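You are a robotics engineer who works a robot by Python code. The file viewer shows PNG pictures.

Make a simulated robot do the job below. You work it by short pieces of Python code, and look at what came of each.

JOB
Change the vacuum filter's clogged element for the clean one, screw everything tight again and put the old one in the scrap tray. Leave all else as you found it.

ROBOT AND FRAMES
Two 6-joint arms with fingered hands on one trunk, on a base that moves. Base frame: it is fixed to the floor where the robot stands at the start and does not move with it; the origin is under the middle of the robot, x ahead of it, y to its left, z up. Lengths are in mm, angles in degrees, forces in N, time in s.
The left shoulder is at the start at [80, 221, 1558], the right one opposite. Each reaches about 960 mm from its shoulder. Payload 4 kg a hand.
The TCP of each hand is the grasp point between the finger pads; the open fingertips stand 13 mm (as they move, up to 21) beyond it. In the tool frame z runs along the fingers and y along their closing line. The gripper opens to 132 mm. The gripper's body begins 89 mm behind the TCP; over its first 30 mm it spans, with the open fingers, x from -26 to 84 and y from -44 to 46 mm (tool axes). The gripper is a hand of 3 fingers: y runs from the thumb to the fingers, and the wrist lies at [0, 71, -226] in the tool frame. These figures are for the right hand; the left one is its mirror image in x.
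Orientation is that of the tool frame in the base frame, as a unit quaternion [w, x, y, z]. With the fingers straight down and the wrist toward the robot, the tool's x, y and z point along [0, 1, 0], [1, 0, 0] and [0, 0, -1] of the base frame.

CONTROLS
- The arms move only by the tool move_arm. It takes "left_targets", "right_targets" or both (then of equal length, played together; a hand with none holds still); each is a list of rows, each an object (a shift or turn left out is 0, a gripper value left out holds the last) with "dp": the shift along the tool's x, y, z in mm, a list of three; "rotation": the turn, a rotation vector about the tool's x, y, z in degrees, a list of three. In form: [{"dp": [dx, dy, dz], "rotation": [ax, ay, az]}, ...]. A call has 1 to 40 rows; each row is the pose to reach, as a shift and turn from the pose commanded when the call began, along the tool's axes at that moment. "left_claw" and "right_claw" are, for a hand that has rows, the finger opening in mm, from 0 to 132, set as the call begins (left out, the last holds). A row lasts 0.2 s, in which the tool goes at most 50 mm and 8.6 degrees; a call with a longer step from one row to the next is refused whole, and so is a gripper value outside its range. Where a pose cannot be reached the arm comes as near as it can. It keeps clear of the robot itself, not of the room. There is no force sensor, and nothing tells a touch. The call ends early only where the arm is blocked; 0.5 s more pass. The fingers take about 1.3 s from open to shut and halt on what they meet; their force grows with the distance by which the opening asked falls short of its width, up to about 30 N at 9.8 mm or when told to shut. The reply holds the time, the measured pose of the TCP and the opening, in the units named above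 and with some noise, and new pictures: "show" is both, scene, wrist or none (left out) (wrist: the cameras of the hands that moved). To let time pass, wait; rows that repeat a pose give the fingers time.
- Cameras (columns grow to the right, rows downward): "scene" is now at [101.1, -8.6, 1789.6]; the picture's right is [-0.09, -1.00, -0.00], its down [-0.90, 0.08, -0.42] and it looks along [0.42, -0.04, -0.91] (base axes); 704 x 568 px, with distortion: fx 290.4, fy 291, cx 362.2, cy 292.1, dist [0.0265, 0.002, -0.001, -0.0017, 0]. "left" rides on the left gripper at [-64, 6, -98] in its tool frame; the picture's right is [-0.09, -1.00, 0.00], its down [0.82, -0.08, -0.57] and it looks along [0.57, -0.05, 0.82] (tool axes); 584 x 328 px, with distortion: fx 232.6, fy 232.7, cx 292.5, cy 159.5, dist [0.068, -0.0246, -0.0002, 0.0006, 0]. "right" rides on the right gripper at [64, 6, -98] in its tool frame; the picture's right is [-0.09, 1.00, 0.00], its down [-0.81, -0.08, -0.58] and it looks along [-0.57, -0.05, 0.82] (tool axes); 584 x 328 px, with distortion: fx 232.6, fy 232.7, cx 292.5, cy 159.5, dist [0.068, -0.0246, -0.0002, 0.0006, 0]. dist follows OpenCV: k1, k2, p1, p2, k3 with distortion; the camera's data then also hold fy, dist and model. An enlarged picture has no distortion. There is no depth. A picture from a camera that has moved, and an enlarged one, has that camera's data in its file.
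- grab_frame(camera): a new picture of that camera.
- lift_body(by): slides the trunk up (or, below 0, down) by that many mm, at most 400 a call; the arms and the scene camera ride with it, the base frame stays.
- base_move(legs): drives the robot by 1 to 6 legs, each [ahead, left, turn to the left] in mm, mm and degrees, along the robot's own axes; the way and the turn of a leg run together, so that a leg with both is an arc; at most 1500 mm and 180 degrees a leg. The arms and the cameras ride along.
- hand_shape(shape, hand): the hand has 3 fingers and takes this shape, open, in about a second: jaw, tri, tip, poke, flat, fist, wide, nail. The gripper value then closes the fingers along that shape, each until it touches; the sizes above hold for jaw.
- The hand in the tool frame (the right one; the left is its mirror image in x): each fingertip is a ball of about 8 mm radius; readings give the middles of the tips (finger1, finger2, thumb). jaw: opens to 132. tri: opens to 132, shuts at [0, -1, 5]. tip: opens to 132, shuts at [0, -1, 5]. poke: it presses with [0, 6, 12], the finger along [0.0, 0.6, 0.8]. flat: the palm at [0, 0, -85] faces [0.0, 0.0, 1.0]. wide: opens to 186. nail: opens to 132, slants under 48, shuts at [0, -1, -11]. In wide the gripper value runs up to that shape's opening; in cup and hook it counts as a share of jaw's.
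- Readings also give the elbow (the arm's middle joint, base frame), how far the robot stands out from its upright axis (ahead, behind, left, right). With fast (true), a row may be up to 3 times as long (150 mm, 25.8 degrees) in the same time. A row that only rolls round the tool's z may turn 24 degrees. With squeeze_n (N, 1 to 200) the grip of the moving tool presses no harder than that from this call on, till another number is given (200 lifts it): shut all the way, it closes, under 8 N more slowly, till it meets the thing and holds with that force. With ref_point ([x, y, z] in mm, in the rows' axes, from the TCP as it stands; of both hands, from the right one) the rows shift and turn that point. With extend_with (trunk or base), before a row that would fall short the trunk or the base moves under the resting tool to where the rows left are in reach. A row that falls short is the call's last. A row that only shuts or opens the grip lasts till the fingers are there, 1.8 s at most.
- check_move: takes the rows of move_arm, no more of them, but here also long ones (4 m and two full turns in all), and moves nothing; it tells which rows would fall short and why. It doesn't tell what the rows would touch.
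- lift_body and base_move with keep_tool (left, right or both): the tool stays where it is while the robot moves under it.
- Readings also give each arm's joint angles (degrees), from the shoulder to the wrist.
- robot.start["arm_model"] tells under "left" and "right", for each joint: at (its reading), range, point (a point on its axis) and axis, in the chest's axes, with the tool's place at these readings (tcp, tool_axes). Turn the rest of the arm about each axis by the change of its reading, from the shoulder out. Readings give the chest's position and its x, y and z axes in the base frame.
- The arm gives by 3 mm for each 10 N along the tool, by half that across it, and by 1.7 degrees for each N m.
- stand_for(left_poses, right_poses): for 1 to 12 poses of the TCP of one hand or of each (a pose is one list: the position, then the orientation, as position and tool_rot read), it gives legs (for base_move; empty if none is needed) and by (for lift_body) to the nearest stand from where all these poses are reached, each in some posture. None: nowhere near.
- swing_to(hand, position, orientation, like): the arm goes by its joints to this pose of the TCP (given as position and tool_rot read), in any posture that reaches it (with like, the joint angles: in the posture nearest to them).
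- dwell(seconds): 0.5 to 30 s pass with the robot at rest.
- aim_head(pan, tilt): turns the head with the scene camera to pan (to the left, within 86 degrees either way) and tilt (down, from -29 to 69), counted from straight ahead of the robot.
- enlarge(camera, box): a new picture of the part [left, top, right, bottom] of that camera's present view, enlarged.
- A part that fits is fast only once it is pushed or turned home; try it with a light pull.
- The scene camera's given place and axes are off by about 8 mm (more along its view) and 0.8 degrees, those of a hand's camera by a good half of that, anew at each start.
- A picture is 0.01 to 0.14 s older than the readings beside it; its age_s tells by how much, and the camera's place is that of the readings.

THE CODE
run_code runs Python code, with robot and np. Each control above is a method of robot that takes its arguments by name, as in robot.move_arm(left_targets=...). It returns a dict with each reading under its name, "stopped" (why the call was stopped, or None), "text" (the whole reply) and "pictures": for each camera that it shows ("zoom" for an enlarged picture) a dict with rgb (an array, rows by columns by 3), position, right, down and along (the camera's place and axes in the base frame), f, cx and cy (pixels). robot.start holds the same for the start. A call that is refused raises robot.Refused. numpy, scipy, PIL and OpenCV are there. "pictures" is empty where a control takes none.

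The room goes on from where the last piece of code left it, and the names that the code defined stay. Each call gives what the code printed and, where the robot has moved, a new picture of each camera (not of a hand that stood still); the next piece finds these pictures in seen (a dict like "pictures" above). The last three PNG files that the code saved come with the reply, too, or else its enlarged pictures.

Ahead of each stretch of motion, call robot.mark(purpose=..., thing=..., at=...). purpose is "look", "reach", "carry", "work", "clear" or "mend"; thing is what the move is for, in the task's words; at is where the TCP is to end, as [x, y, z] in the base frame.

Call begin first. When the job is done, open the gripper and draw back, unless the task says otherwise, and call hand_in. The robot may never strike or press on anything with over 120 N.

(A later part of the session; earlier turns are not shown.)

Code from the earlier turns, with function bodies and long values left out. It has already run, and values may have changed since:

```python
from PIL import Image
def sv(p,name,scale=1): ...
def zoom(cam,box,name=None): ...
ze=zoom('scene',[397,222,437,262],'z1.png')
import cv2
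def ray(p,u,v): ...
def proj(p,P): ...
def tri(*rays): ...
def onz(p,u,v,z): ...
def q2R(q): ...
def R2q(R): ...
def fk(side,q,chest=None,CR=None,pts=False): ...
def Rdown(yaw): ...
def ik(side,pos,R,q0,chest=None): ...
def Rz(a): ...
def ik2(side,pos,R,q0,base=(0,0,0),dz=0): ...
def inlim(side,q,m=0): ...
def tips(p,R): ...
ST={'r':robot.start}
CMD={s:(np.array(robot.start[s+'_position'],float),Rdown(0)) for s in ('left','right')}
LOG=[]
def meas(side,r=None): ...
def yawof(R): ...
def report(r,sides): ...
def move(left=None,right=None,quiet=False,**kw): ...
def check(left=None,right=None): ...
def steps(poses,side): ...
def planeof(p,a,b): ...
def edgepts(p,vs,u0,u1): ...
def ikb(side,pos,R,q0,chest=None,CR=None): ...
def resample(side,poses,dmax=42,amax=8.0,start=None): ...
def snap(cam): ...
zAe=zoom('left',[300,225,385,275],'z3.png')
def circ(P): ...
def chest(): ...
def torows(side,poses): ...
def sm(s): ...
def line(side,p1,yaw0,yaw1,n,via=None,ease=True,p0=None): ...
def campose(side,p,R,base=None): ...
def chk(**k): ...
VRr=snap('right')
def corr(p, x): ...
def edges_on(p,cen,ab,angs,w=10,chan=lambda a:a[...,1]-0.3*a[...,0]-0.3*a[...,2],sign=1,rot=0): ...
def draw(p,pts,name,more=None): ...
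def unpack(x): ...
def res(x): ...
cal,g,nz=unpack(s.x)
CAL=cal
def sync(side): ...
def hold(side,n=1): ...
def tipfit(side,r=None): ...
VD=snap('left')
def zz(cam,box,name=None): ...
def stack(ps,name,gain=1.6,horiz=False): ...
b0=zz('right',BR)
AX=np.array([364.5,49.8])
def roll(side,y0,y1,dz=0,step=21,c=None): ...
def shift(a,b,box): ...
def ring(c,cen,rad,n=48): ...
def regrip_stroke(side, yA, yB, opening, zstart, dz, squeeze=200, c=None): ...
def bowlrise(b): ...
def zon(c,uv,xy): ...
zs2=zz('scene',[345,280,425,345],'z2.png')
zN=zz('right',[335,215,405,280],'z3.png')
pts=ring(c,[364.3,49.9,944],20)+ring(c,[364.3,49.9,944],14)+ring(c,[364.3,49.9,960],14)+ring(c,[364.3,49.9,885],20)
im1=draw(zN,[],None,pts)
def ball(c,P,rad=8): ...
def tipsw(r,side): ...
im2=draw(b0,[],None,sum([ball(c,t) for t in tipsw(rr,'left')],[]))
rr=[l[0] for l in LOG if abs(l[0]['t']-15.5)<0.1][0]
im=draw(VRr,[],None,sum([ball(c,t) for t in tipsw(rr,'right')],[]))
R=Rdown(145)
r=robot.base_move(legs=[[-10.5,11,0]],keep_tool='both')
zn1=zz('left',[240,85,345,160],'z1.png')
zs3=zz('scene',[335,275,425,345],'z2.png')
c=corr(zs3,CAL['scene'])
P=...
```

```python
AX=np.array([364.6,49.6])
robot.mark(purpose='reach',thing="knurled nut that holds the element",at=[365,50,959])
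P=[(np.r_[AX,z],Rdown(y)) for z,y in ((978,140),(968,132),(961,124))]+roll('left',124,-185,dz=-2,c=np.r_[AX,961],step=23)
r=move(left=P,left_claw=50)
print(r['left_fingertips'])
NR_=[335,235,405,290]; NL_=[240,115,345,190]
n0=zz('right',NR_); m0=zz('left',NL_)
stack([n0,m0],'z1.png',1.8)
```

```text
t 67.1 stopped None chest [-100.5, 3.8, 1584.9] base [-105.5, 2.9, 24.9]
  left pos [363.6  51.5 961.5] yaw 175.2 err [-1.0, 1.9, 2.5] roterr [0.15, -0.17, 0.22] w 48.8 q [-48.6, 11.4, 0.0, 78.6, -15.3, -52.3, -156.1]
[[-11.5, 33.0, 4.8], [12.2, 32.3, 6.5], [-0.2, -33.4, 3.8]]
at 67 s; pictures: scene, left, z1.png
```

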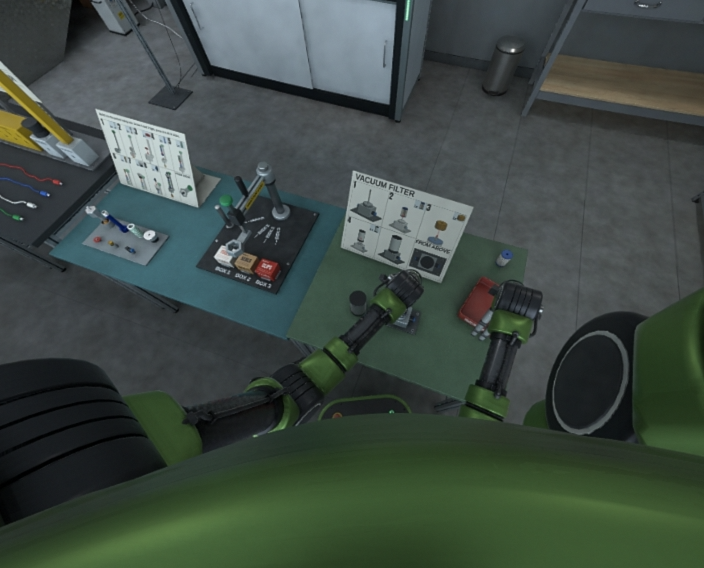

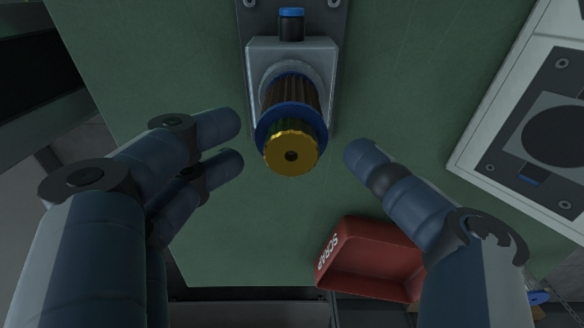

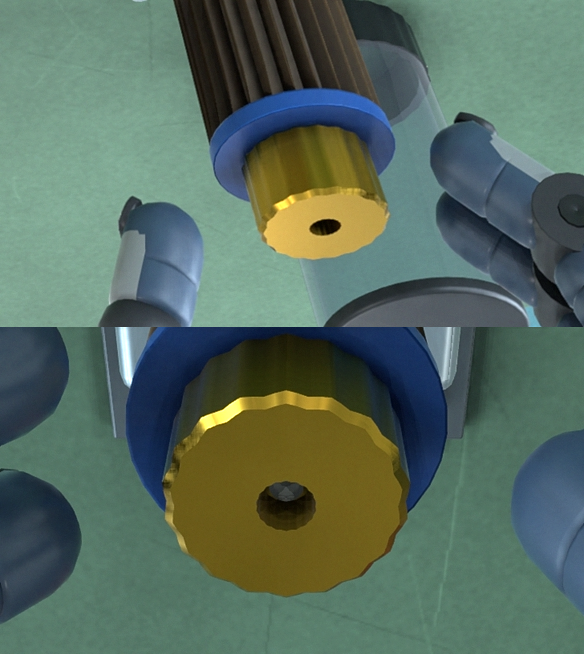

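```python
c=corr(m0,CAL['left']); print('hole',onz(c,286,178,960))
def psync(side): CMD[side]=(meas(side)[0],CMD[side][1])
psync('left')
cN=np.r_[AX,958.5]
robot.mark(purpose='work',thing="knurled nut: unscrew",at=[365,50,959])
r=move(left=[(cN,Rdown(-185))]*3,left_claw=0,squeeze_n=200); tipfit('left')
n1=zz('right',NR_); m1=zz('left',NL_)
stack([n1,m1],'z1.png',1.8)
```

```text
hole [363.73  50.08 960.  ]
t 68.5 stopped None chest [-100.7, 3.6, 1584.9] base [-105.6, 2.9, 24.9]
  left pos [365.4  48.8 957.4] yaw 175.2 err [0.8, -0.8, -1.1] roterr [0.08, -0.08, 0.22] w 19.3 q [-48.7, 11.7, 0.0, 77.6, -15.5, -51.7, -155.6]
   tips [[-11.8, 18.9, 6.2], [11.8, 19.7, 4.8], [-0.7, -19.6, 4.3]] ctr tool [0.6  1.62] r-8 13.26 ctr base [363.74  48.35 952.3 ]
at 68 s; pictures: scene, left, z1.png
```

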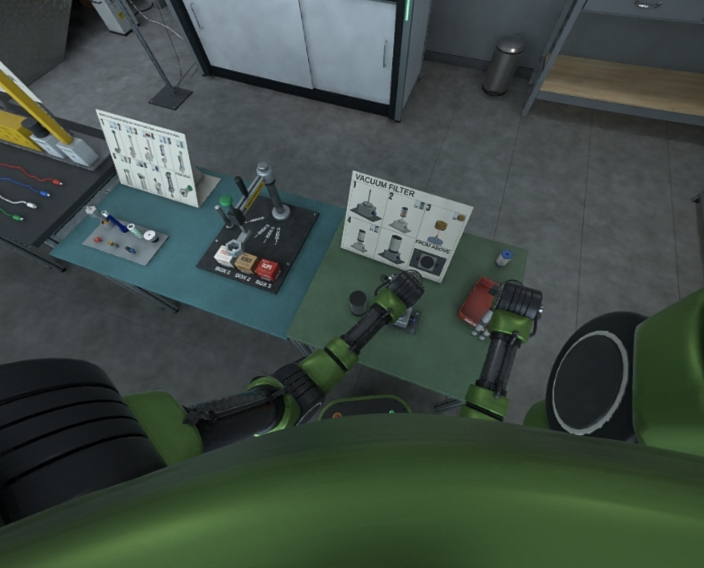

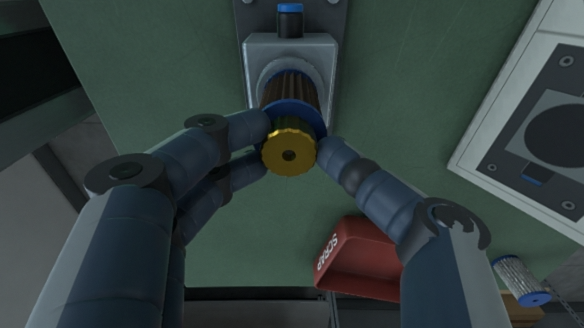

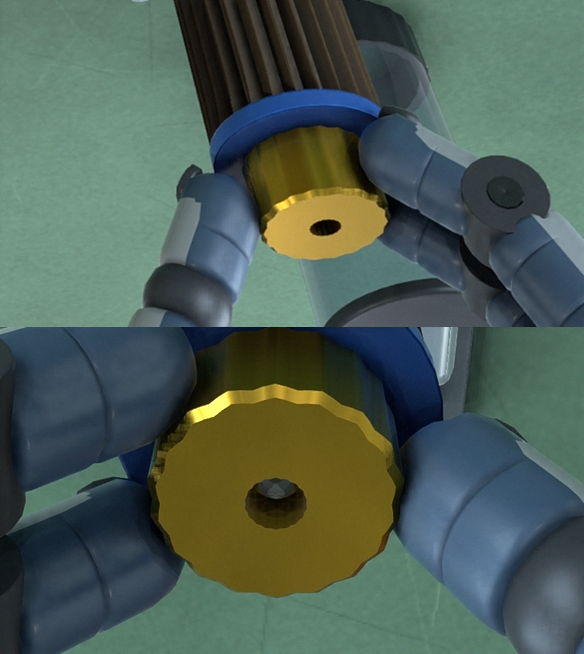

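```python
c0=CMD['left'][0]+[-0.8,0.4,0.7]
P=[(c0,Rdown(y)) for y in (-181,-174,-165)]+roll('left',-165,145,dz=2.5,c=c0)
r=move(left=P); tipfit('left')
n2=zz('right',NR_); m2=zz('left',NL_)
stack([n1,n2],'z1.png',1.8); stack([m1,m2],'z2.png',1.8)
def nuthole(p,side,show=False):
    # centre of the dark hole in the brass top
    a=cv2.GaussianBlur(p['rgb'].astype(np.float32),(0,0),1.2)
    yel=((a[...,0]-a[...,2])>45).astype(np.uint8)
    n,lab,st,cen=cv2.connectedComponentsWithStats(1-yel)
    c=[(st[i][4],cen[i]) for i in range(1,n) if 150<st[i][4]<5000 and st[i][0]>5 and st[i][1]>5 and st[i][4]>0.65*st[i][2]*st[i][3]]
    return c
for n_ in (n1,n2):
    h=nuthole(n_,'right'); print(h,[zon(corr(n_,CAL['right']),x[1],AX) for x in h])
```

```text
t 72.8 stopped None chest [-100.1, 2.4, 1584.6] base [-105.5, 3.0, 24.9]
  left pos [364.4  47.3 957.6] yaw 144.9 err [0.6, -2.7, -4.1] roterr [-0.06, 0.36, -0.08] w 20.0 q [-44.2, 11.5, 0.0, 78.0, 13.3, -51.5, 159.4]
   tips [[-12.5, 15.0, 3.5], [11.4, 14.6, 4.9], [0.8, -16.7, 3.7]] ctr tool [-0.78  1.28] r-8 10.05 ctr base [363.77  48.67 953.57]
[(np.int32(427), array([325.2 , 227.12]))] [array([363.1 ,  49.61, 959.53])]
[(np.int32(432), array([327.66, 230.9 ]))] [array([363.02,  49.61, 960.5 ])]
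at 73 s; pictures: scene, left, z1.png, z2.png
```

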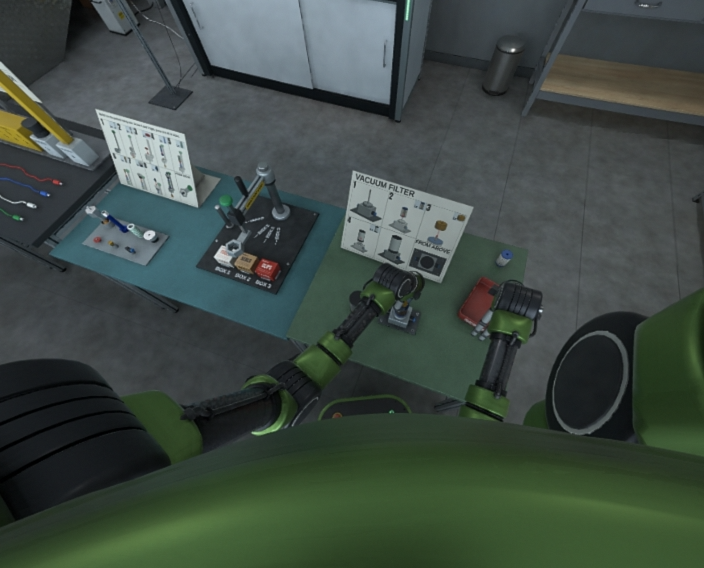

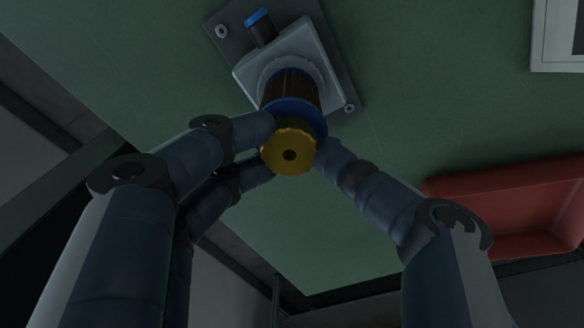

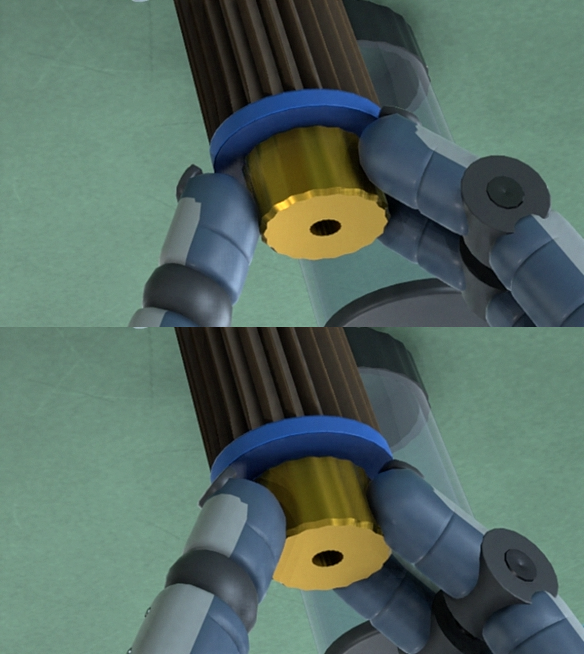

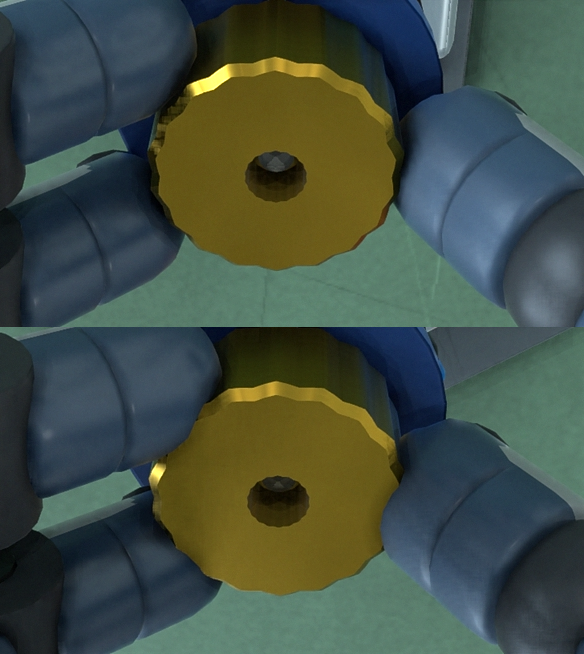

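```python
def nutz():
    p=zz('right',NR_); h=nuthole(p,'right')
    ref=shift(n1,p,(200,5,330,70))[0]
    return p,[ (zon(corr(n1,CAL['right']),x[1]-ref,AX)) for x in h]
def stroke(side,yA,yB,opening,cstart,dz,squeeze):
    cc=CMD[side][0].copy(); n=int(np.ceil(abs(yA-yB)/23))
    P=hold(side)+[(cc+(np.array(cstart)-cc)*min(1,i/(n*0.7)),Rdown(yB+(yA-yB)*i/n)) for i in range(1,n+1)]
    r=move(**{side:P},**{side+'_claw':opening},squeeze_n=200,quiet=True); e0=meas(side)[0]-CMD[side][0]
    if r['stopped']: return r
    r=move(**{side:hold(side)+roll(side,yA,yB,dz=dz,step=23)},**{side+'_claw':0},squeeze_n=squeeze,quiet=True)
    p,R=meas(side); T=np.array(r[side+'_fingertips']); c,rad,_=circ(T)
    print('t',r['t'],'open err',e0,'end pos',p,'err',p-CMD[side][0],'yaw %.1f'%yawof(R),'w',r[side+'_grip_width'],'tipctr',c,round(rad-8,1),'chest',r['chest position'])
    return r
cN=np.r_[CMD['left'][0][:2],960.2]
r=stroke('left',-185,145,42,cN,2.5,15)
n3,h=nutz(); print(h); m3=zz('left',NL_)
stack([n3,m3],'z1.png',1.8)
```

```text
t 82.2 open err [ 2.7 -0.9 -1.4] end pos [364.4  48.8 960.1] err [ 0.6 -1.2 -2.6] yaw 144.7 w 22.1 tipctr [0.36 0.23] 11.3 chest [-100.0, 3.2, 1584.4]
[array([363.05,  49.61, 960.79])]
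at 82 s; pictures: scene, z1.png
```

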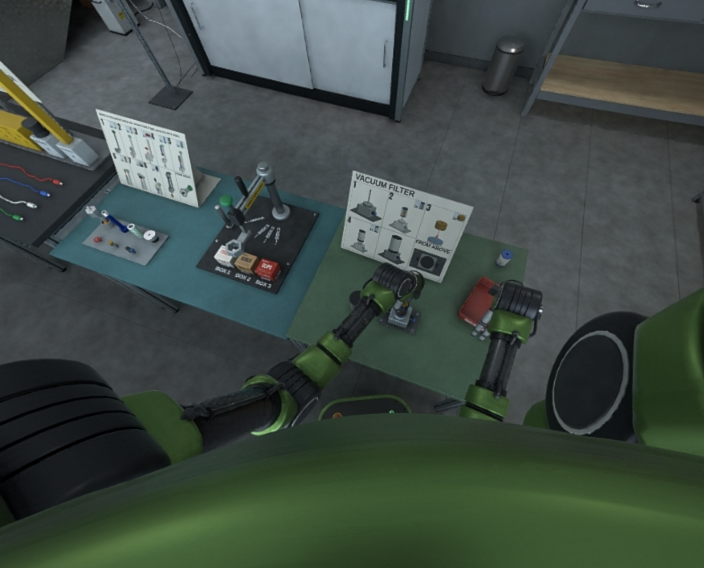

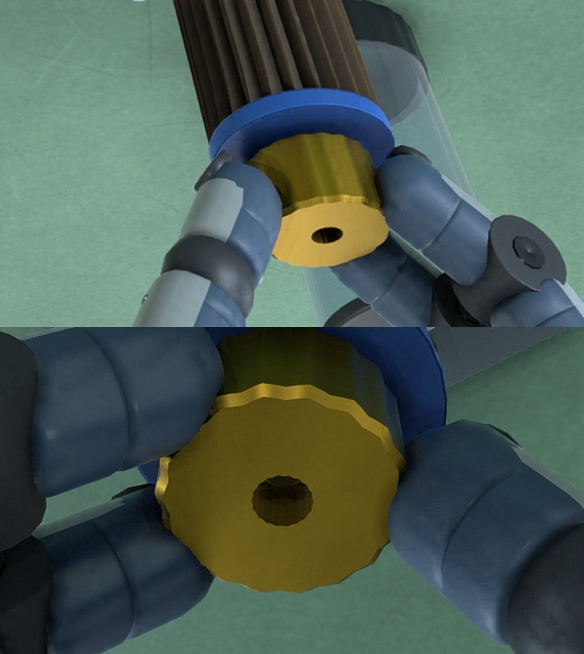

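```python
def nutz(p=None):
    p=p or zz('right',NR_); h=nuthole(p,'right')
    ref=shift(n1,p,(365,5,470,75))
    z=[zon(corr(n1,CAL['right']),x[1]-ref[0],AX)[2] for x in h]
    return p,(z[0] if len(z)==1 else None),ref
for p in (n1,n2,n3): print(nutz(p)[1:])
NZ=[nutz(p)[1] for p in (n1,n2,n3)]
def unscrew(n):
    global last
    for i in range(n):
        cN=np.r_[CMD['left'][0][:2]*0+[363.6,50.0],min(NZ[-1]-0.5,968)]
        r=stroke('left',-185,145,42,cN,3,15)
        p,z,ref=nutz(); last=p
        print('   nut top',z,ref)
        if r['stopped'] or z is None: return 'look'
        NZ.append(z)
        if NZ[-1]-NZ[-2]>1.7: return 'free'
print(unscrew(2)); m3=zz('left',NL_)
stack([last,m3],'z1.png',1.8)
```

```text
(np.float64(959.5317735706137), (array([0.  , 0.01], dtype=float32), 0.9999993443489075))
(np.float64(960.3255328022199), (array([0.6, 0.3], dtype=float32), 0.9540119767189026))
(np.float64(961.1237070967359), (array([-0.4 ,  0.29], dtype=float32), 0.9598860740661621))
t 91.5 open err [-0.2   0.2  -0.62] end pos [363.2  49.6 958.6] err [-0.4  -0.4  -5.02] yaw 144.8 w 20.4 tipctr [-0.47  0.36] 11.2 chest [-99.4, 3.8, 1584.4]
   nut top 962.1751963121709 (array([ 0.09, -0.04], dtype=float32), 0.9887490272521973)
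t 101.1 open err [ 0.6  -0.8  -1.98] end pos [364.3  47.2 960.5] err [ 0.7  -2.8  -4.18] yaw 145.0 w 19.9 tipctr [0.17 1.73] 10.7 chest [-100.2, 3.7, 1584.3]
   nut top 963.2084263044526 (array([0.01, 0.02], dtype=float32), 0.9980342984199524)
None
at 101 s; pictures: scene, z1.png
```

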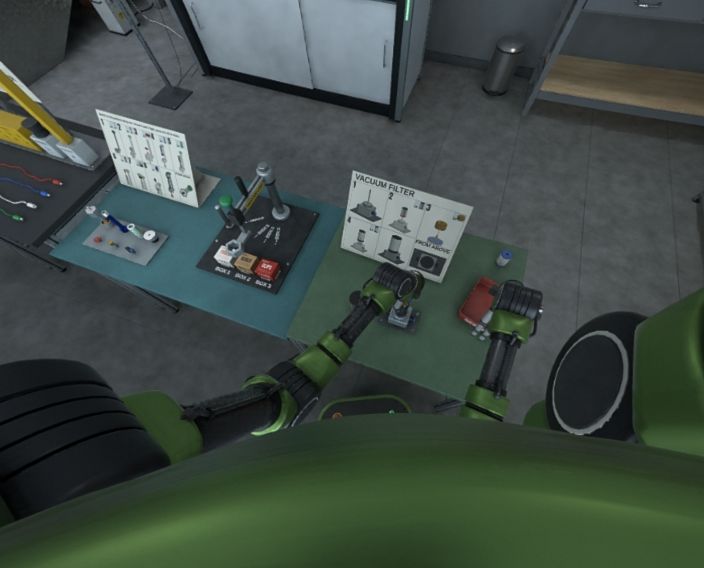

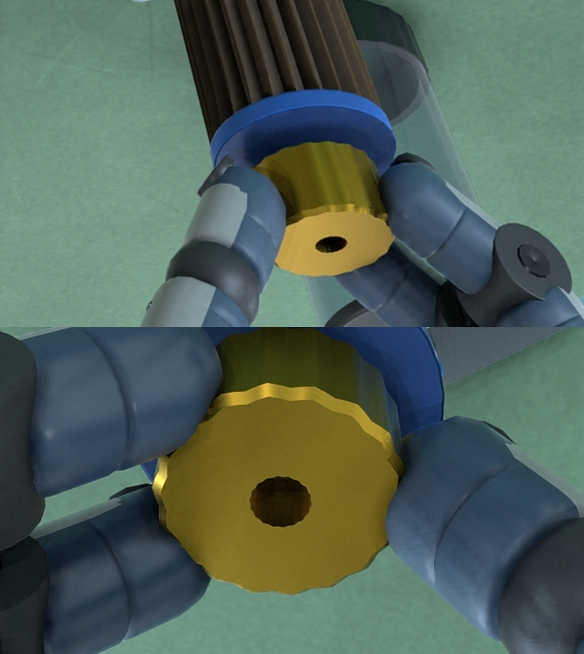

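```python
def unscrew(n):
    global last
    for i in range(n):
        cN=np.r_[[363.0,49.8],min(NZ[-1]+0.3,969)]
        r=stroke('left',-185,145,42,cN,3,15)
        p,z,ref=nutz(); last=p
        print('   nut top',z,ref)
        if r['stopped'] or z is None: return 'look'
        NZ.append(z)
        if NZ[-1]-NZ[-2]>1.5: return 'free'
print(unscrew(3)); m3=zz('left',NL_)
stack([last,m3],'z1.png',1.8)
```

```text
t 110.4 open err [-0.1  -1.   -0.51] end pos [363.7  49.1 964.9] err [ 0.7  -0.7  -1.61] yaw 145.2 w 20.4 tipctr [-0.05 -0.01] 11.3 chest [-99.5, 4.2, 1585.7]
   nut top 967.6809972584904 (array([-0.43,  0.39], dtype=float32), 0.9493421912193298)
free
at 110 s; pictures: scene, left, z1.png
```

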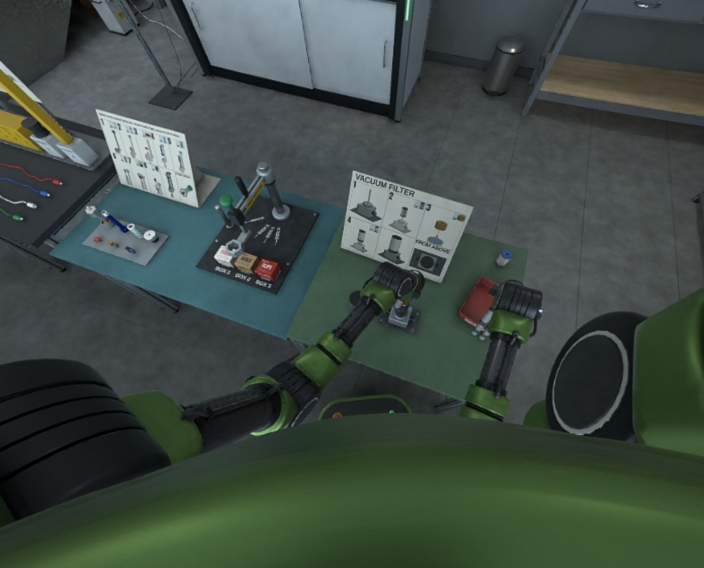

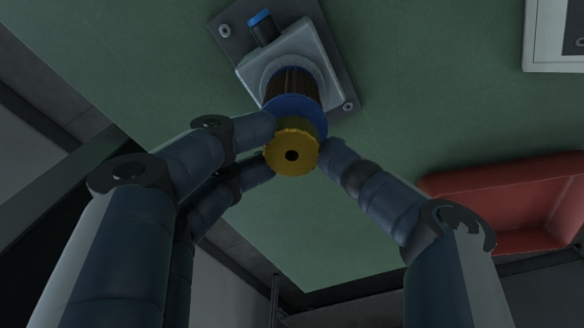

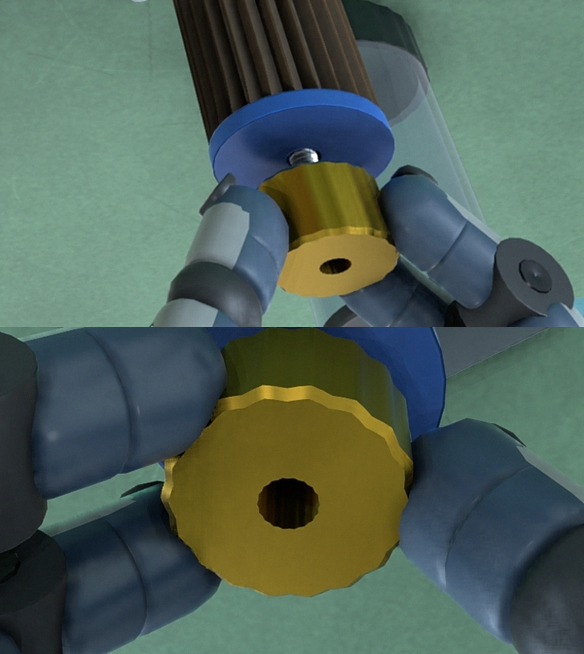

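```python
NUTREF=dict(meas=meas('left'),cmd=CMD['left'],m=m3,n=last)
c=CMD['left'][0].copy(); R=Rdown(145)
PL1=[(c+[0,0,dz],R) for dz in (3,9,18,30)]
PL2=line('left',[448,285,1022],145,145,10,via=[380,110,1025],p0=PL1[-1][0])
sync('right'); pr=CMD['right']
PR=[(pr[0],Rdown(165))]*5+line('right',[364.2,49.4,990],165,160,10,via=[372,-20,1025])
PL=PL1+PL2
print([round(np.linalg.norm((a[0]-b[0])[:2])) for a,b in zip(PL+PL[-1:],PR)],chk(left=PL,right=PR),steps(PL,'left'),steps(PR,'right'))
if chk(left=PL,right=PR).startswith('every'):
    robot.mark(purpose='reach',thing="clogged element (right hand; the left carries the nut aside and keeps it)",at=[364,49,932])
    r=move(left=PL,right=PR,right_claw=70)
    e0=zz('right',[235,70,350,160]); l0=zz('left',[200,180,380,320])
    stack([e0,l0],'z1.png',1.8)
```

```text
[245, 245, 245, 245, 253, 244, 233, 223, 218, 218, 225, 236, 248, 259, 250] every row is in reach [(3.0, 0.0), (6.0, 0.0), (9.0, 0.0), (12.0, 0.0), (9.2, 0.0), (14.1, 0.0), (19.3, 0.0), (24.5, 0.0), (29.3, 0.0), (33.0, 0.0), (35.0, 0.0), (34.4, 0.0), (30.7, 0.0), (23.5, 0.0)] [(0.0, 0.3), (0.0, 0.0), (0.0, 0.0), (0.0, 0.0), (0.0, 0.0), (22.0, 0.3), (28.8, 0.4), (32.5, 0.5), (33.5, 0.6), (32.1, 0.6), (29.1, 0.6), (24.9, 0.6), (20.2, 0.5), (15.3, 0.4), (10.3, 0.3)]
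t 114.8 stopped None chest [-100.6, 3.9, 1584.9] base [-105.5, 2.9, 24.9]
  left pos [ 449.1  284.5 1021.9] yaw 145.2 err [1.1, -0.5, -0.1] roterr [-0.11, 0.2, 0.18] w 20.6 q [-15.6, 22.0, 0.0, 73.8, 29.1, -67.6, 131.3]
  right pos [364.8  50.5 989.8] yaw 160.0 err [0.6, 1.1, -0.2] roterr [0.06, 0.32, -0.04] w 69.2 q [-20.2, -7.8, 0.0, 105.7, -36.1, -80.7, -114.3]
at 115 s; pictures: scene, right, left, z1.png
```

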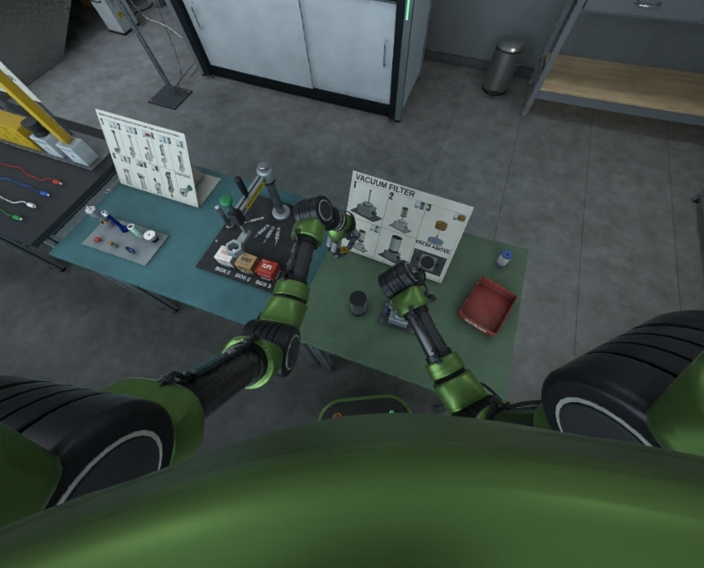

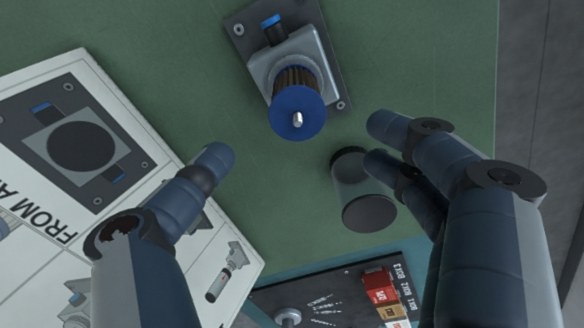

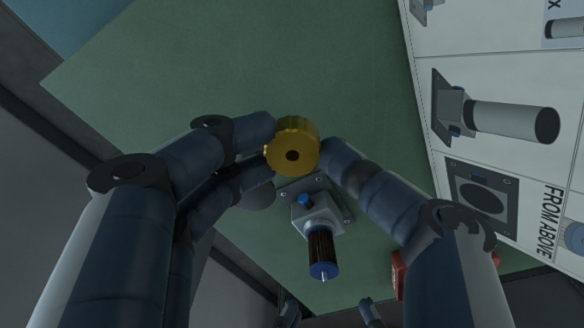

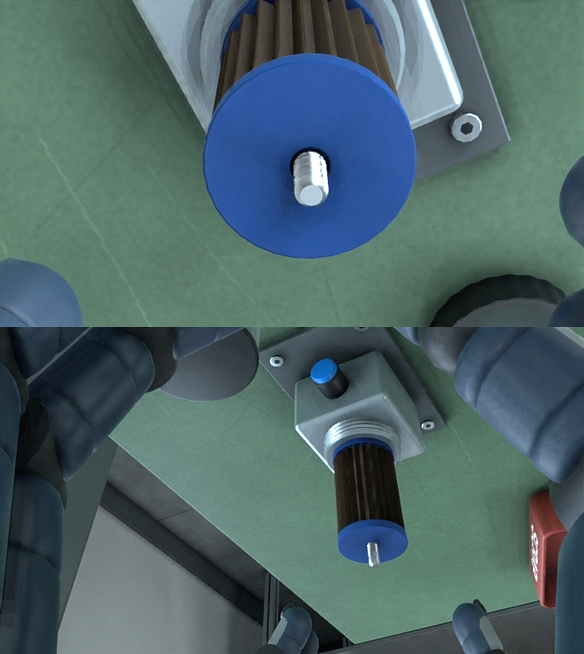

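```python
c=corr(e0,CAL['right']); print('stud',onz(c,312,194,957.4),'hole',onz(c,310,163,945))
cl=corr(l0,CAL['left']); print('stud from left',zon(cl,(375,236),(364,49.4)), tri(ray(cl,375,236),ray(c,312,194)))
VE=snap('right'); VE['tips']=tipsw(ST['r'],'right')
robot.mark(purpose='reach',thing="clogged element",at=[364,49,931])
P=[(np.array([363.8,48.8,z]),Rdown(160)) for z in (978,958,940,931)]
r=move(right=P)
e1=zz('right',[215,80,370,230]); l1=zz('left',[270,200,380,320]); VF=snap('right'); VF['tips']=tipsw(ST['r'],'right')
stack([e1,l1],'z1.png',1.8)
```

```text
stud [362.94  51.37 957.4 ] hole [362.92  51.2  945.  ]
stud from left [364.41  49.24 955.28] (array([364.14,  51.48, 956.3 ]), [1.081243257276093, 1.0812432572760518])
t 116.7 stopped None chest [-100.5, 4.0, 1584.9] base [-105.5, 2.9, 24.9]
  right pos [364.1  49.6 931.9] yaw 160.0 err [0.3, 0.8, 0.9] roterr [0.06, 0.32, -0.04] w 69.2 q [-20.2, -7.3, 0.0, 95.5, -37.4, -72.9, -108.3]
at 117 s; pictures: scene, right, z1.png
```

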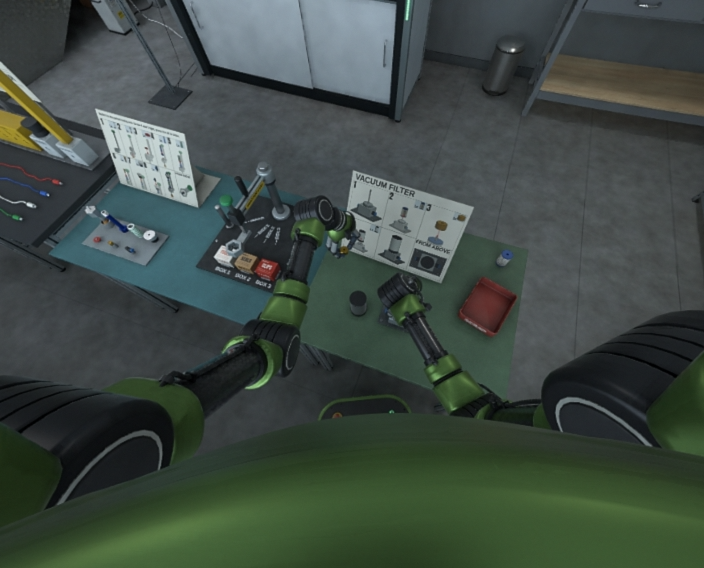

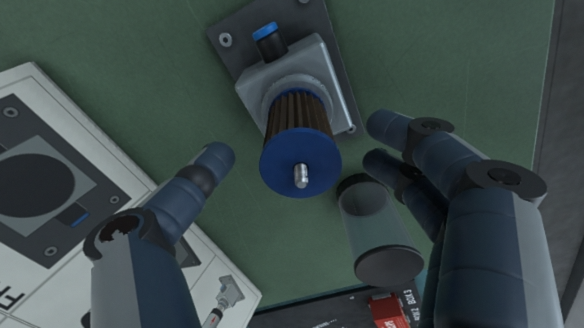

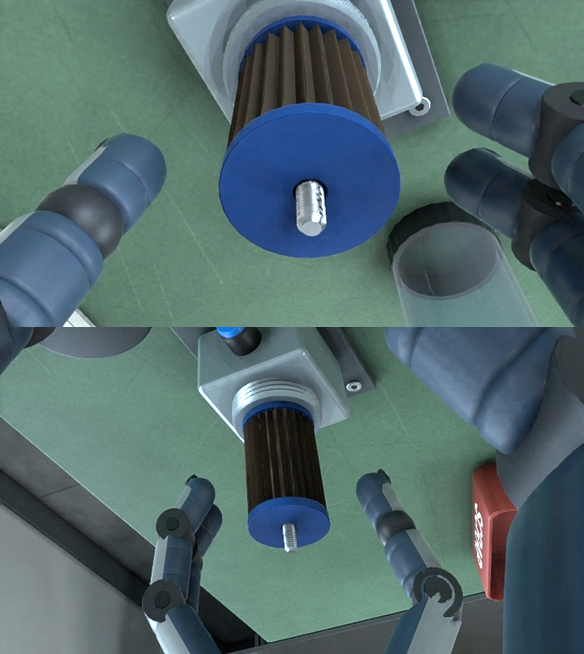

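```python
r=move(right=hold('right'),right_claw=0,squeeze_n=8); tipfit('right')
e2=zz('right',[215,80,370,230]); l2=zz('left',[270,200,380,320]); OLDGRIP=dict(meas=meas('right'),cmd=CMD['right'],e=e2)
stack([e2,l2],'z1.png',1.8)
zt2=zz('scene',[445,240,535,345],'z2.png')
print(ST['r']['left_grip_width'])
```

```text
t 118.9 stopped None chest [-99.7, 4.3, 1584.2] base [-105.5, 2.9, 24.9]
  right pos [364.1  49.1 931.8] yaw 160.0 err [0.3, 0.3, 0.8] roterr [0.06, 0.32, -0.04] w 33.2 q [-20.2, -7.4, 0.0, 95.6, -37.4, -72.9, -108.3]
   tips [[12.0, 24.7, 5.1], [-11.9, 23.7, 4.6], [0.3, -25.0, 3.2]] ctr tool [1.02 1.06] r-8 18.07 ctr base [362.73  48.51 927.51]
20.6
at 119 s; pictures: scene, right, z1.png, z2.png
```

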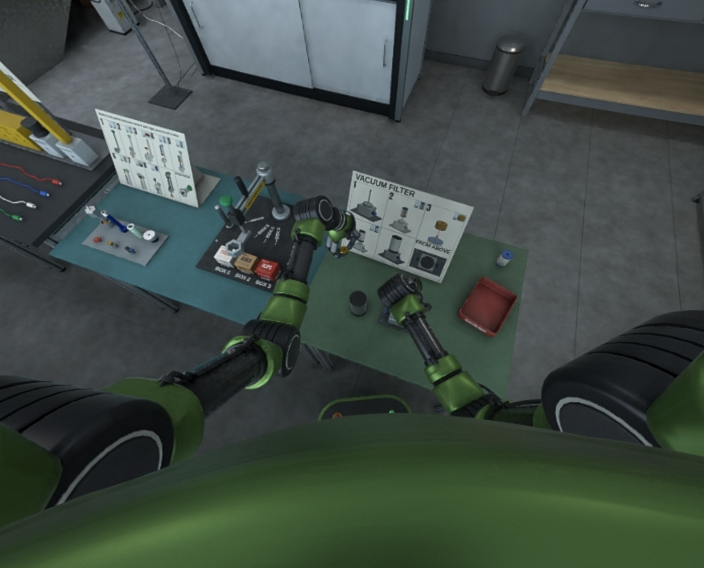

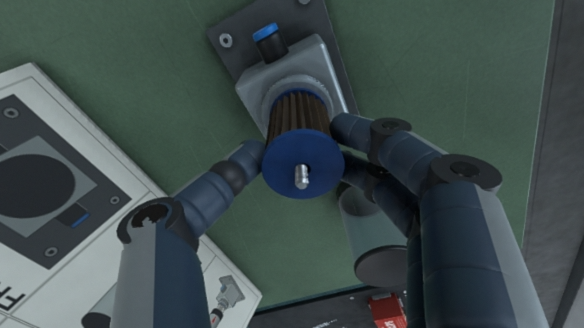

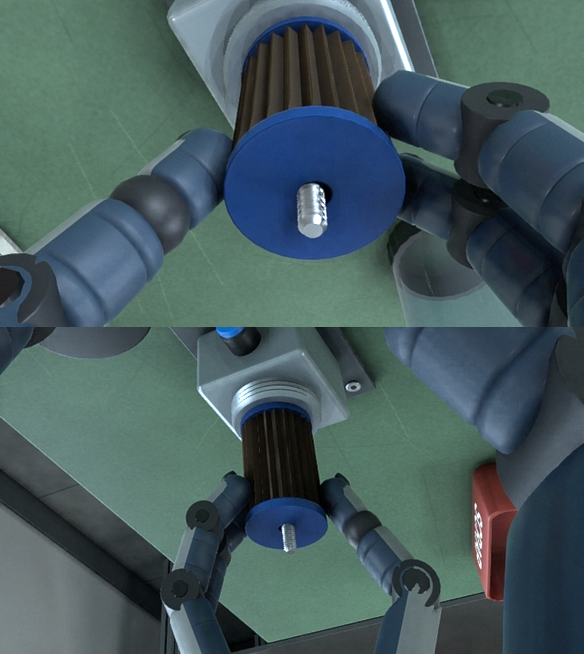

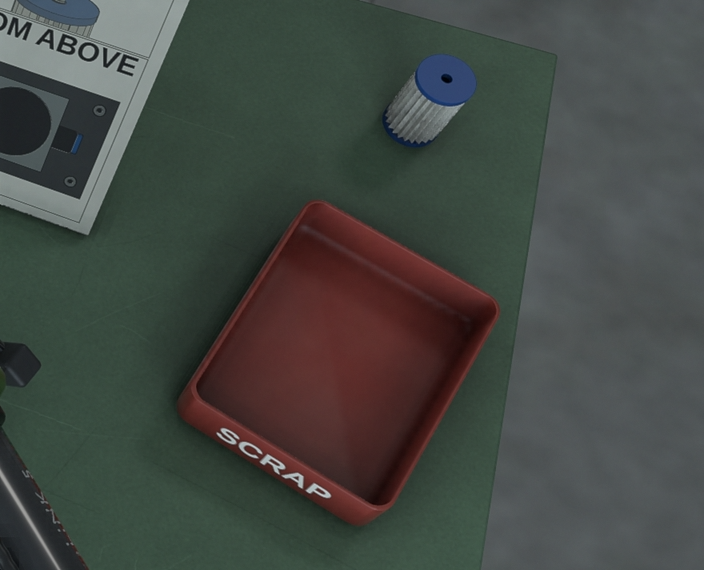

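```python
cs=corr(zt2,CAL['scene']); cr=corr(VRr,CAL['right'])
T=[tri(ray(cs,*a),ray(cr,*b)) for a,b in [((316,202),(128,137)),((188,394),(267,129)),((499,308),(56,7))]]
print(T)
zr=np.mean([t[0][2] for t in T])
C=[onz(cs,*uv,zr) for uv in [(314,198),(503,306),(385,512),(184,393)]]; print(C); TRAY=np.mean(C,axis=0); print('tray',TRAY)
print('clean',onz(cs,447,78,884.5),onz(corr(ze,CAL['scene']),363,239,884.5),onz(corr(zAe,CAL['left']),300,246,884.5),tri(ray(cs,447,78),ray(corr(zAe,CAL['left']),300,246)))
c=CMD['right'][0]+[0.6,-0.2,0]
P=[(np.r_[c[:2],z],Rdown(160)) for z in (936,948,966,986,1004,1018)]
P+=line('right',[TRAY[0],TRAY[1],935],160,142,10,via=[TRAY[0]-25,TRAY[1]+60,1075],p0=P[-1][0])
P+=[(np.r_[TRAY[:2],z],Rdown(142)) for z in (910,890,879,874)]
print(steps(P,'right'),chk(right=P)); print([p[0].round() for p in P])
PT=P
```

```text
[(array([ 602.05, -191.56,  865.42]), [0.22733063857180658, 0.2273306385717978]), (array([ 438.45, -140.88,  861.31]), [0.14872836858667057, 0.14872836858687505]), (array([ 569.  , -320.47,  858.5 ]), [0.5258605142999667, 0.5258605143000076])]
[array([ 607.29, -190.76,  861.74]), array([ 568.91, -321.05,  861.74]), array([ 402.58, -271.39,  861.74]), array([ 438.21, -138.22,  861.74])]
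tray [ 504.25 -230.36  861.74]
clean [ 715.89 -253.81  884.5 ] [ 715.7 -254.4  884.5] [ 718.75 -255.07  884.5 ] (array([ 715.39, -253.  ,  886.27]), [0.7987983653906972, 0.7987983653903621])
[(5.0, 0.0), (12.0, 0.0), (18.0, 0.0), (20.0, 0.0), (18.0, 0.0), (14.0, 0.0), (31.6, 1.2), (40.5, 1.6), (44.6, 1.9), (44.7, 2.1), (42.1, 2.2), (38.3, 2.2), (34.2, 2.1), (30.3, 1.9), (25.7, 1.6), (19.4, 1.2), (25.0, 0.0), (20.0, 0.0), (11.0, 0.0), (5.0, 0.0)] every row is in reach
[array([364.,  49., 936.]), array([364.,  49., 948.]), array([364.,  49., 966.]), array([364.,  49., 986.]), array([ 364.,   49., 1004.]), array([ 364.,   49., 1018.]), array([ 379.,   21., 1024.]), array([ 397.,  -14., 1031.]), array([ 418.,  -54., 1034.]), array([ 438.,  -94., 1033.]), array([ 457., -131., 1026.]), array([ 473., -163., 1012.]), array([ 485., -189.,  994.]), array([ 495., -208.,  973.]), array([ 501., -222.,  952.]), array([ 504., -230.,  935.]), array([ 504., -230.,  910.]), array([ 504., -230.,  890.]), array([ 504., -230.,  879.]), array([ 504., -230.,  874.])]
at 119 s; pictures: scene
```

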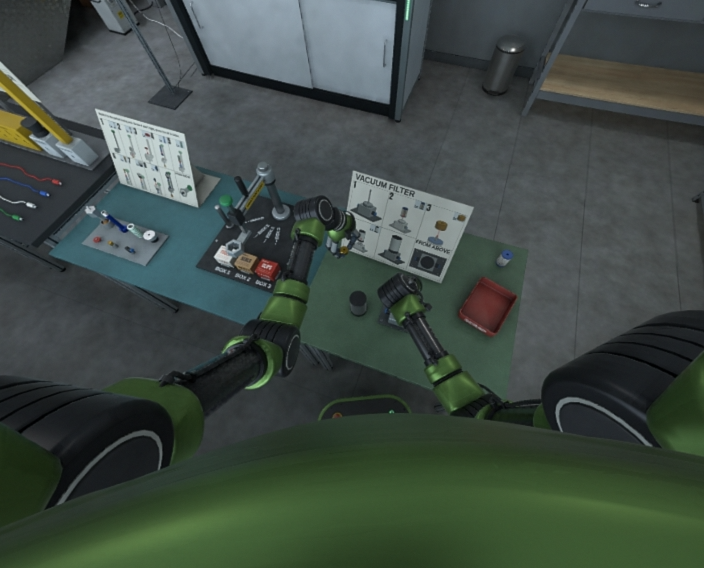

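```python
robot.mark(purpose='carry',thing="clogged element: to the scrap tray",at=[504,-230,873])
P=PT[:-1]+[(np.r_[TRAY[:2],874.5],Rdown(142)),(np.r_[TRAY[:2],872.5],Rdown(142))]
r=move(right=P); tipfit('right')
e3=zz('right',[215,80,370,230]); ls=zz('left',[280,200,370,300]); zs4=zz('scene',[370,280,440,345],'z2.png')
stack([e3,ls],'z1.png',1.8)
print(shift(e2,e3,(240,110,390,180)))
```

```text
t 123.4 stopped None chest [-98.5, 5.1, 1584.2] base [-105.5, 2.9, 24.9]
  right pos [ 502.5 -231.2  874. ] yaw 142.1 err [-1.75, -0.84, 1.5] roterr [-0.25, 0.26, 0.05] w 32.6 q [28.6, 2.9, 0.0, 74.6, -30.1, -46.9, -130.9]
   tips [[12.0, 24.7, 5.1], [-11.9, 23.7, 4.6], [0.3, -25.0, 3.2]] ctr tool [1.02 1.06] r-8 18.07 ctr base [ 501.02 -231.37  869.71]
(array([1.27, 0.21], dtype=float32), 0.9156560897827148)
at 123 s; pictures: scene, right, z2.png, z1.png
```

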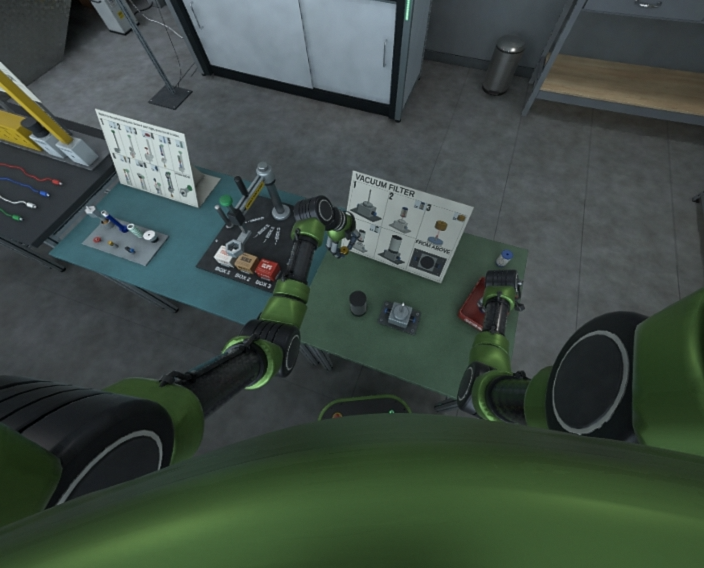

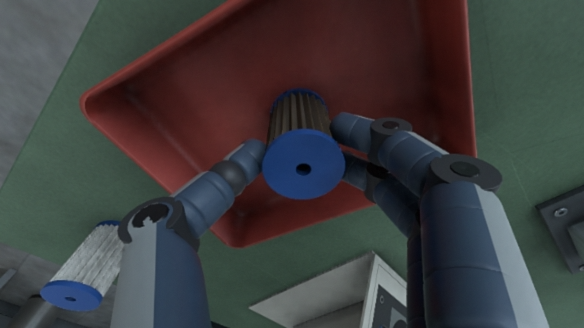

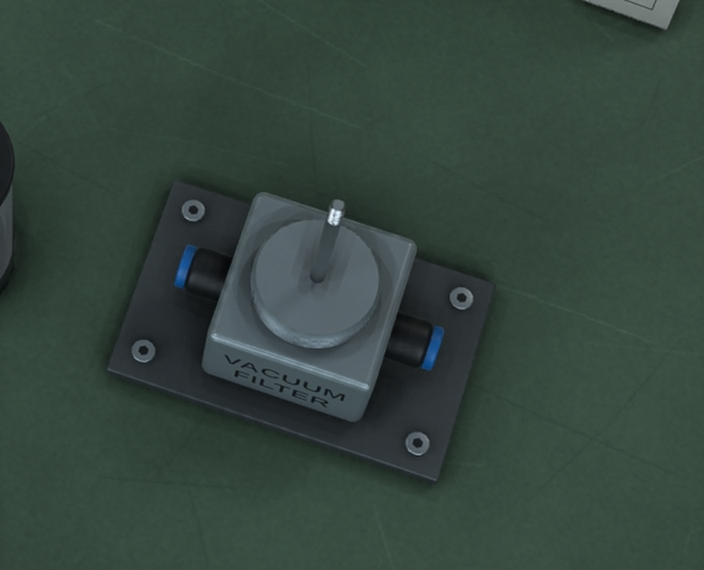

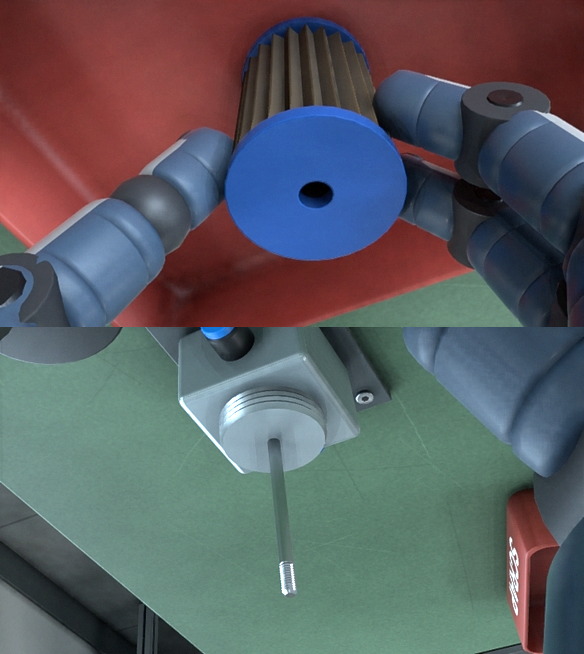

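```python
EL=np.array([715.8,-254.0])
chp,CR=chest()
for d in (-100,-110,-120,-130):
    print(d,[ikb('right',np.r_[EL,871],Rdown(y),ST['r']['right_joint angles'],chp+[0,0,d],CR) for y in (145,155)])
robot.mark(purpose='clear',thing="clogged element in the scrap tray",at=[506,-231,925])
P=hold('right')+[(np.array(p,float),Rdown(y)) for p,y in [((504,-230.4,884),142),((505,-230.6,903),143),((512,-231,921),144),((535,-234,933),146),((568,-238,937),148),((600,-241,936),150),((622,-243,934),151)]]
print(chk(right=P))
r=move(right=P,right_claw=66,squeeze_n=200) if False else None
print(ST['r']['left_grip_width'])
```

```text
-100 [(array([  29.99,   43.2 ,    0.  ,   28.88,  -29.93,  -40.14, -132.36]), np.float64(4.65365331178353e-13)), (array([  31.07,   40.99,    0.  ,   33.05,  -20.1 ,  -37.4 , -149.06]), np.float64(1.5265923806705541e-12))]
-110 [(array([  29.99,   41.45,    0.  ,   33.99,  -28.09,  -43.07, -134.81]), np.float64(1.0116735166737483e-12)), (array([  31.07,   39.62,    0.  ,   37.36,  -18.88,  -40.17, -150.62]), np.float64(5.992586414225543e-13))]
-120 [(array([  29.99,   40.2 ,    0.  ,   38.06,  -26.77,  -45.57, -136.67]), np.float64(3.842429411508265e-13)), (array([  31.07,   38.59,    0.  ,   40.98,  -17.95,  -42.63, -151.86]), np.float64(4.1955579471667594e-13))]
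-130 [(array([  29.99,   39.26,    0.  ,   41.51,  -25.72,  -47.82, -138.19]), np.float64(3.2803200442246764e-13)), (array([  31.07,   37.78,    0.  ,   44.15,  -17.2 ,  -44.88, -152.89]), np.float64(4.2078882430720796e-13))]
every row is in reach
19.6
at 123 s; pictures: scene
```

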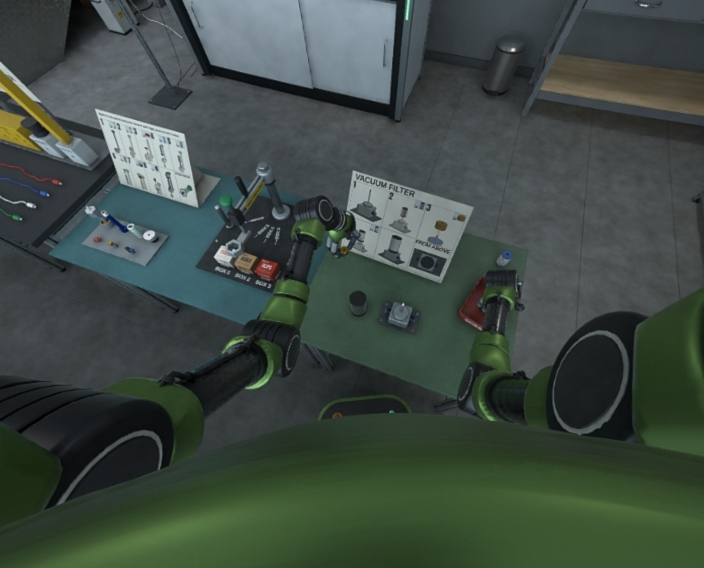

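```python
robot.mark(purpose='clear',thing="clogged element in the scrap tray",at=[512,-231,921])
r=move(right=P,right_claw=66,squeeze_n=200)
robot.mark(purpose='reach',thing="clean element",at=[716,-254,871])
r=robot.lift_body(by=-105,keep_tool='both'); ST['r']=r; report(r,['left','right'])
psync('right')
P=[(np.array(p,float),Rdown(151)) for p in [(640,-245,933),(672,-249,929),(700,-252,922),(713,-253.7,914),(715.8,-254,908)]]
print(chk(right=P+[(np.r_[EL,871],Rdown(151))]))
r=move(right=P)
f0=zz('right',[225,80,370,180],'z1.png'); VG=snap('right'); VG['tips']=tipsw(r,'right')
```

```text
t 126.8 stopped None chest [-98.0, 5.1, 1584.1] base [-105.5, 2.9, 24.9]
  right pos [ 620.9 -244.4  934.5] yaw 150.8 err [-1.1, -1.4, 0.5] roterr [-0.08, 0.35, -0.17] w 65.2 q [30.5, 19.6, 0.0, 63.0, -20.7, -47.1, -147.0]
t 129.0 stopped None chest [-97.4, 3.1, 1479.7] base [-105.5, 2.9, 24.9]
  left pos [ 450.   283.7 1022. ] yaw 145.2 err [2.0, -1.3, 0.0] roterr [-0.11, 0.2, 0.18] w 19.6 q [-15.5, 24.2, 0.0, 88.3, 27.0, -82.3, 139.4]
  right pos [ 620.6 -244.8  932.3] yaw 150.8 err [-1.4, -1.8, -1.7] roterr [-0.12, 0.2, -0.17] w 65.2 q [30.5, 17.9, 0.0, 82.9, -16.7, -64.4, -154.0]
every row is in reach
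t 131.2 stopped None chest [-96.9, 3.0, 1479.7] base [-105.5, 2.9, 24.9]
  right pos [ 714.9 -254.   909.2] yaw 150.7 err [-0.9, 0.0, 1.2] roterr [-0.12, 0.2, -0.33] w 65.2 q [30.6, 36.1, 0.0, 49.9, -19.7, -50.3, -148.6]
at 131 s; pictures: scene, right, z1.png
```

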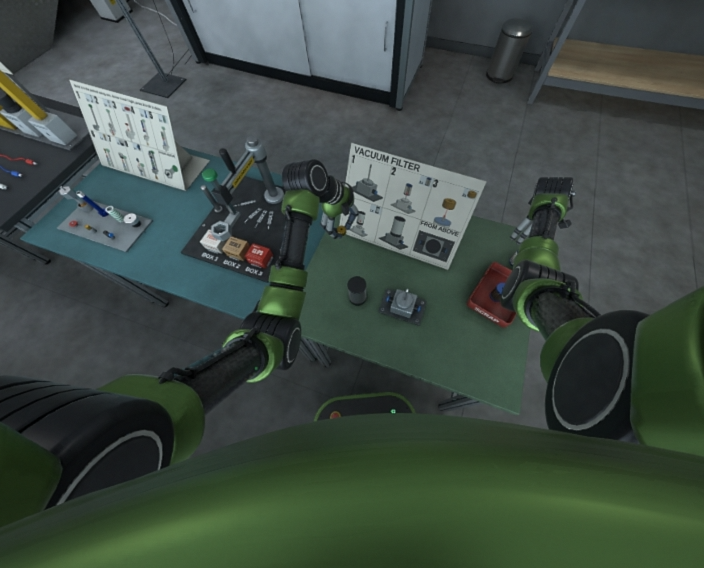

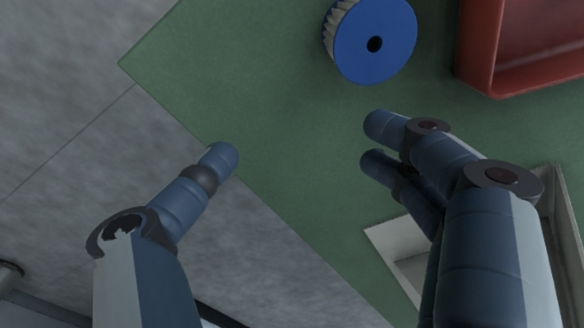

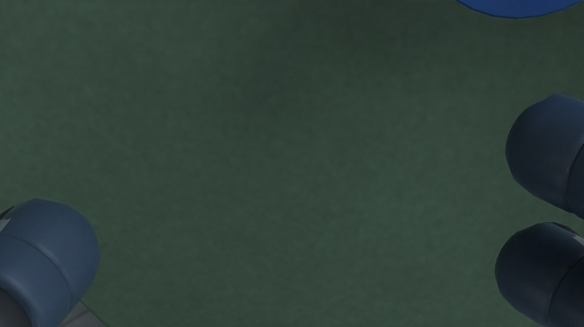

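```python
c=corr(VG,CAL['right'])
print('cam',c['position'],c['along'],'elem',onz(c,374,44,884.5),'tray corner',onz(c,497,97,862),'table corner',onz(c,118,64,824.5))
print('expected px',proj(c,[715.8,-254,884.5]))
g1=zz('right',[300,0,450,100],'z1.png')
g2=zz('scene',[450,190,590,340],'z2.png')
cs=corr(g2,CAL['scene'])
print(onz(corr(zt2,CAL['scene']),556,54,824.5))
for l in LOG[-3:]: print(l[0]['text'][:100])
```

```text
cam [ 679.6  -310.28 1010.85] [ 0.32  0.47 -0.82] elem [ 657.77 -271.29  884.5 ] tray corner [ 603.09 -190.22  862.  ] table corner [ 809.1  -347.46  824.5 ]
expected px [295.16 131.58]
[ 810.76 -344.65  824.5 ]
t: 123.4
left_position: [450.4, 283.5, 1021.3]
left_tool_rot: [-0.002, -0.463, 0.886, 0.0]
left_grip
t: 126.8
left_position: [449.8, 283.3, 1021.6]
left_tool_rot: [-0.002, -0.463, 0.886, 0.0]
left_grip
t: 131.2
left_position: [450.1, 283.7, 1021.7]
left_tool_rot: [-0.002, -0.463, 0.886, 0.001]
left_gr
at 131 s; pictures: z1.png, z2.png
```

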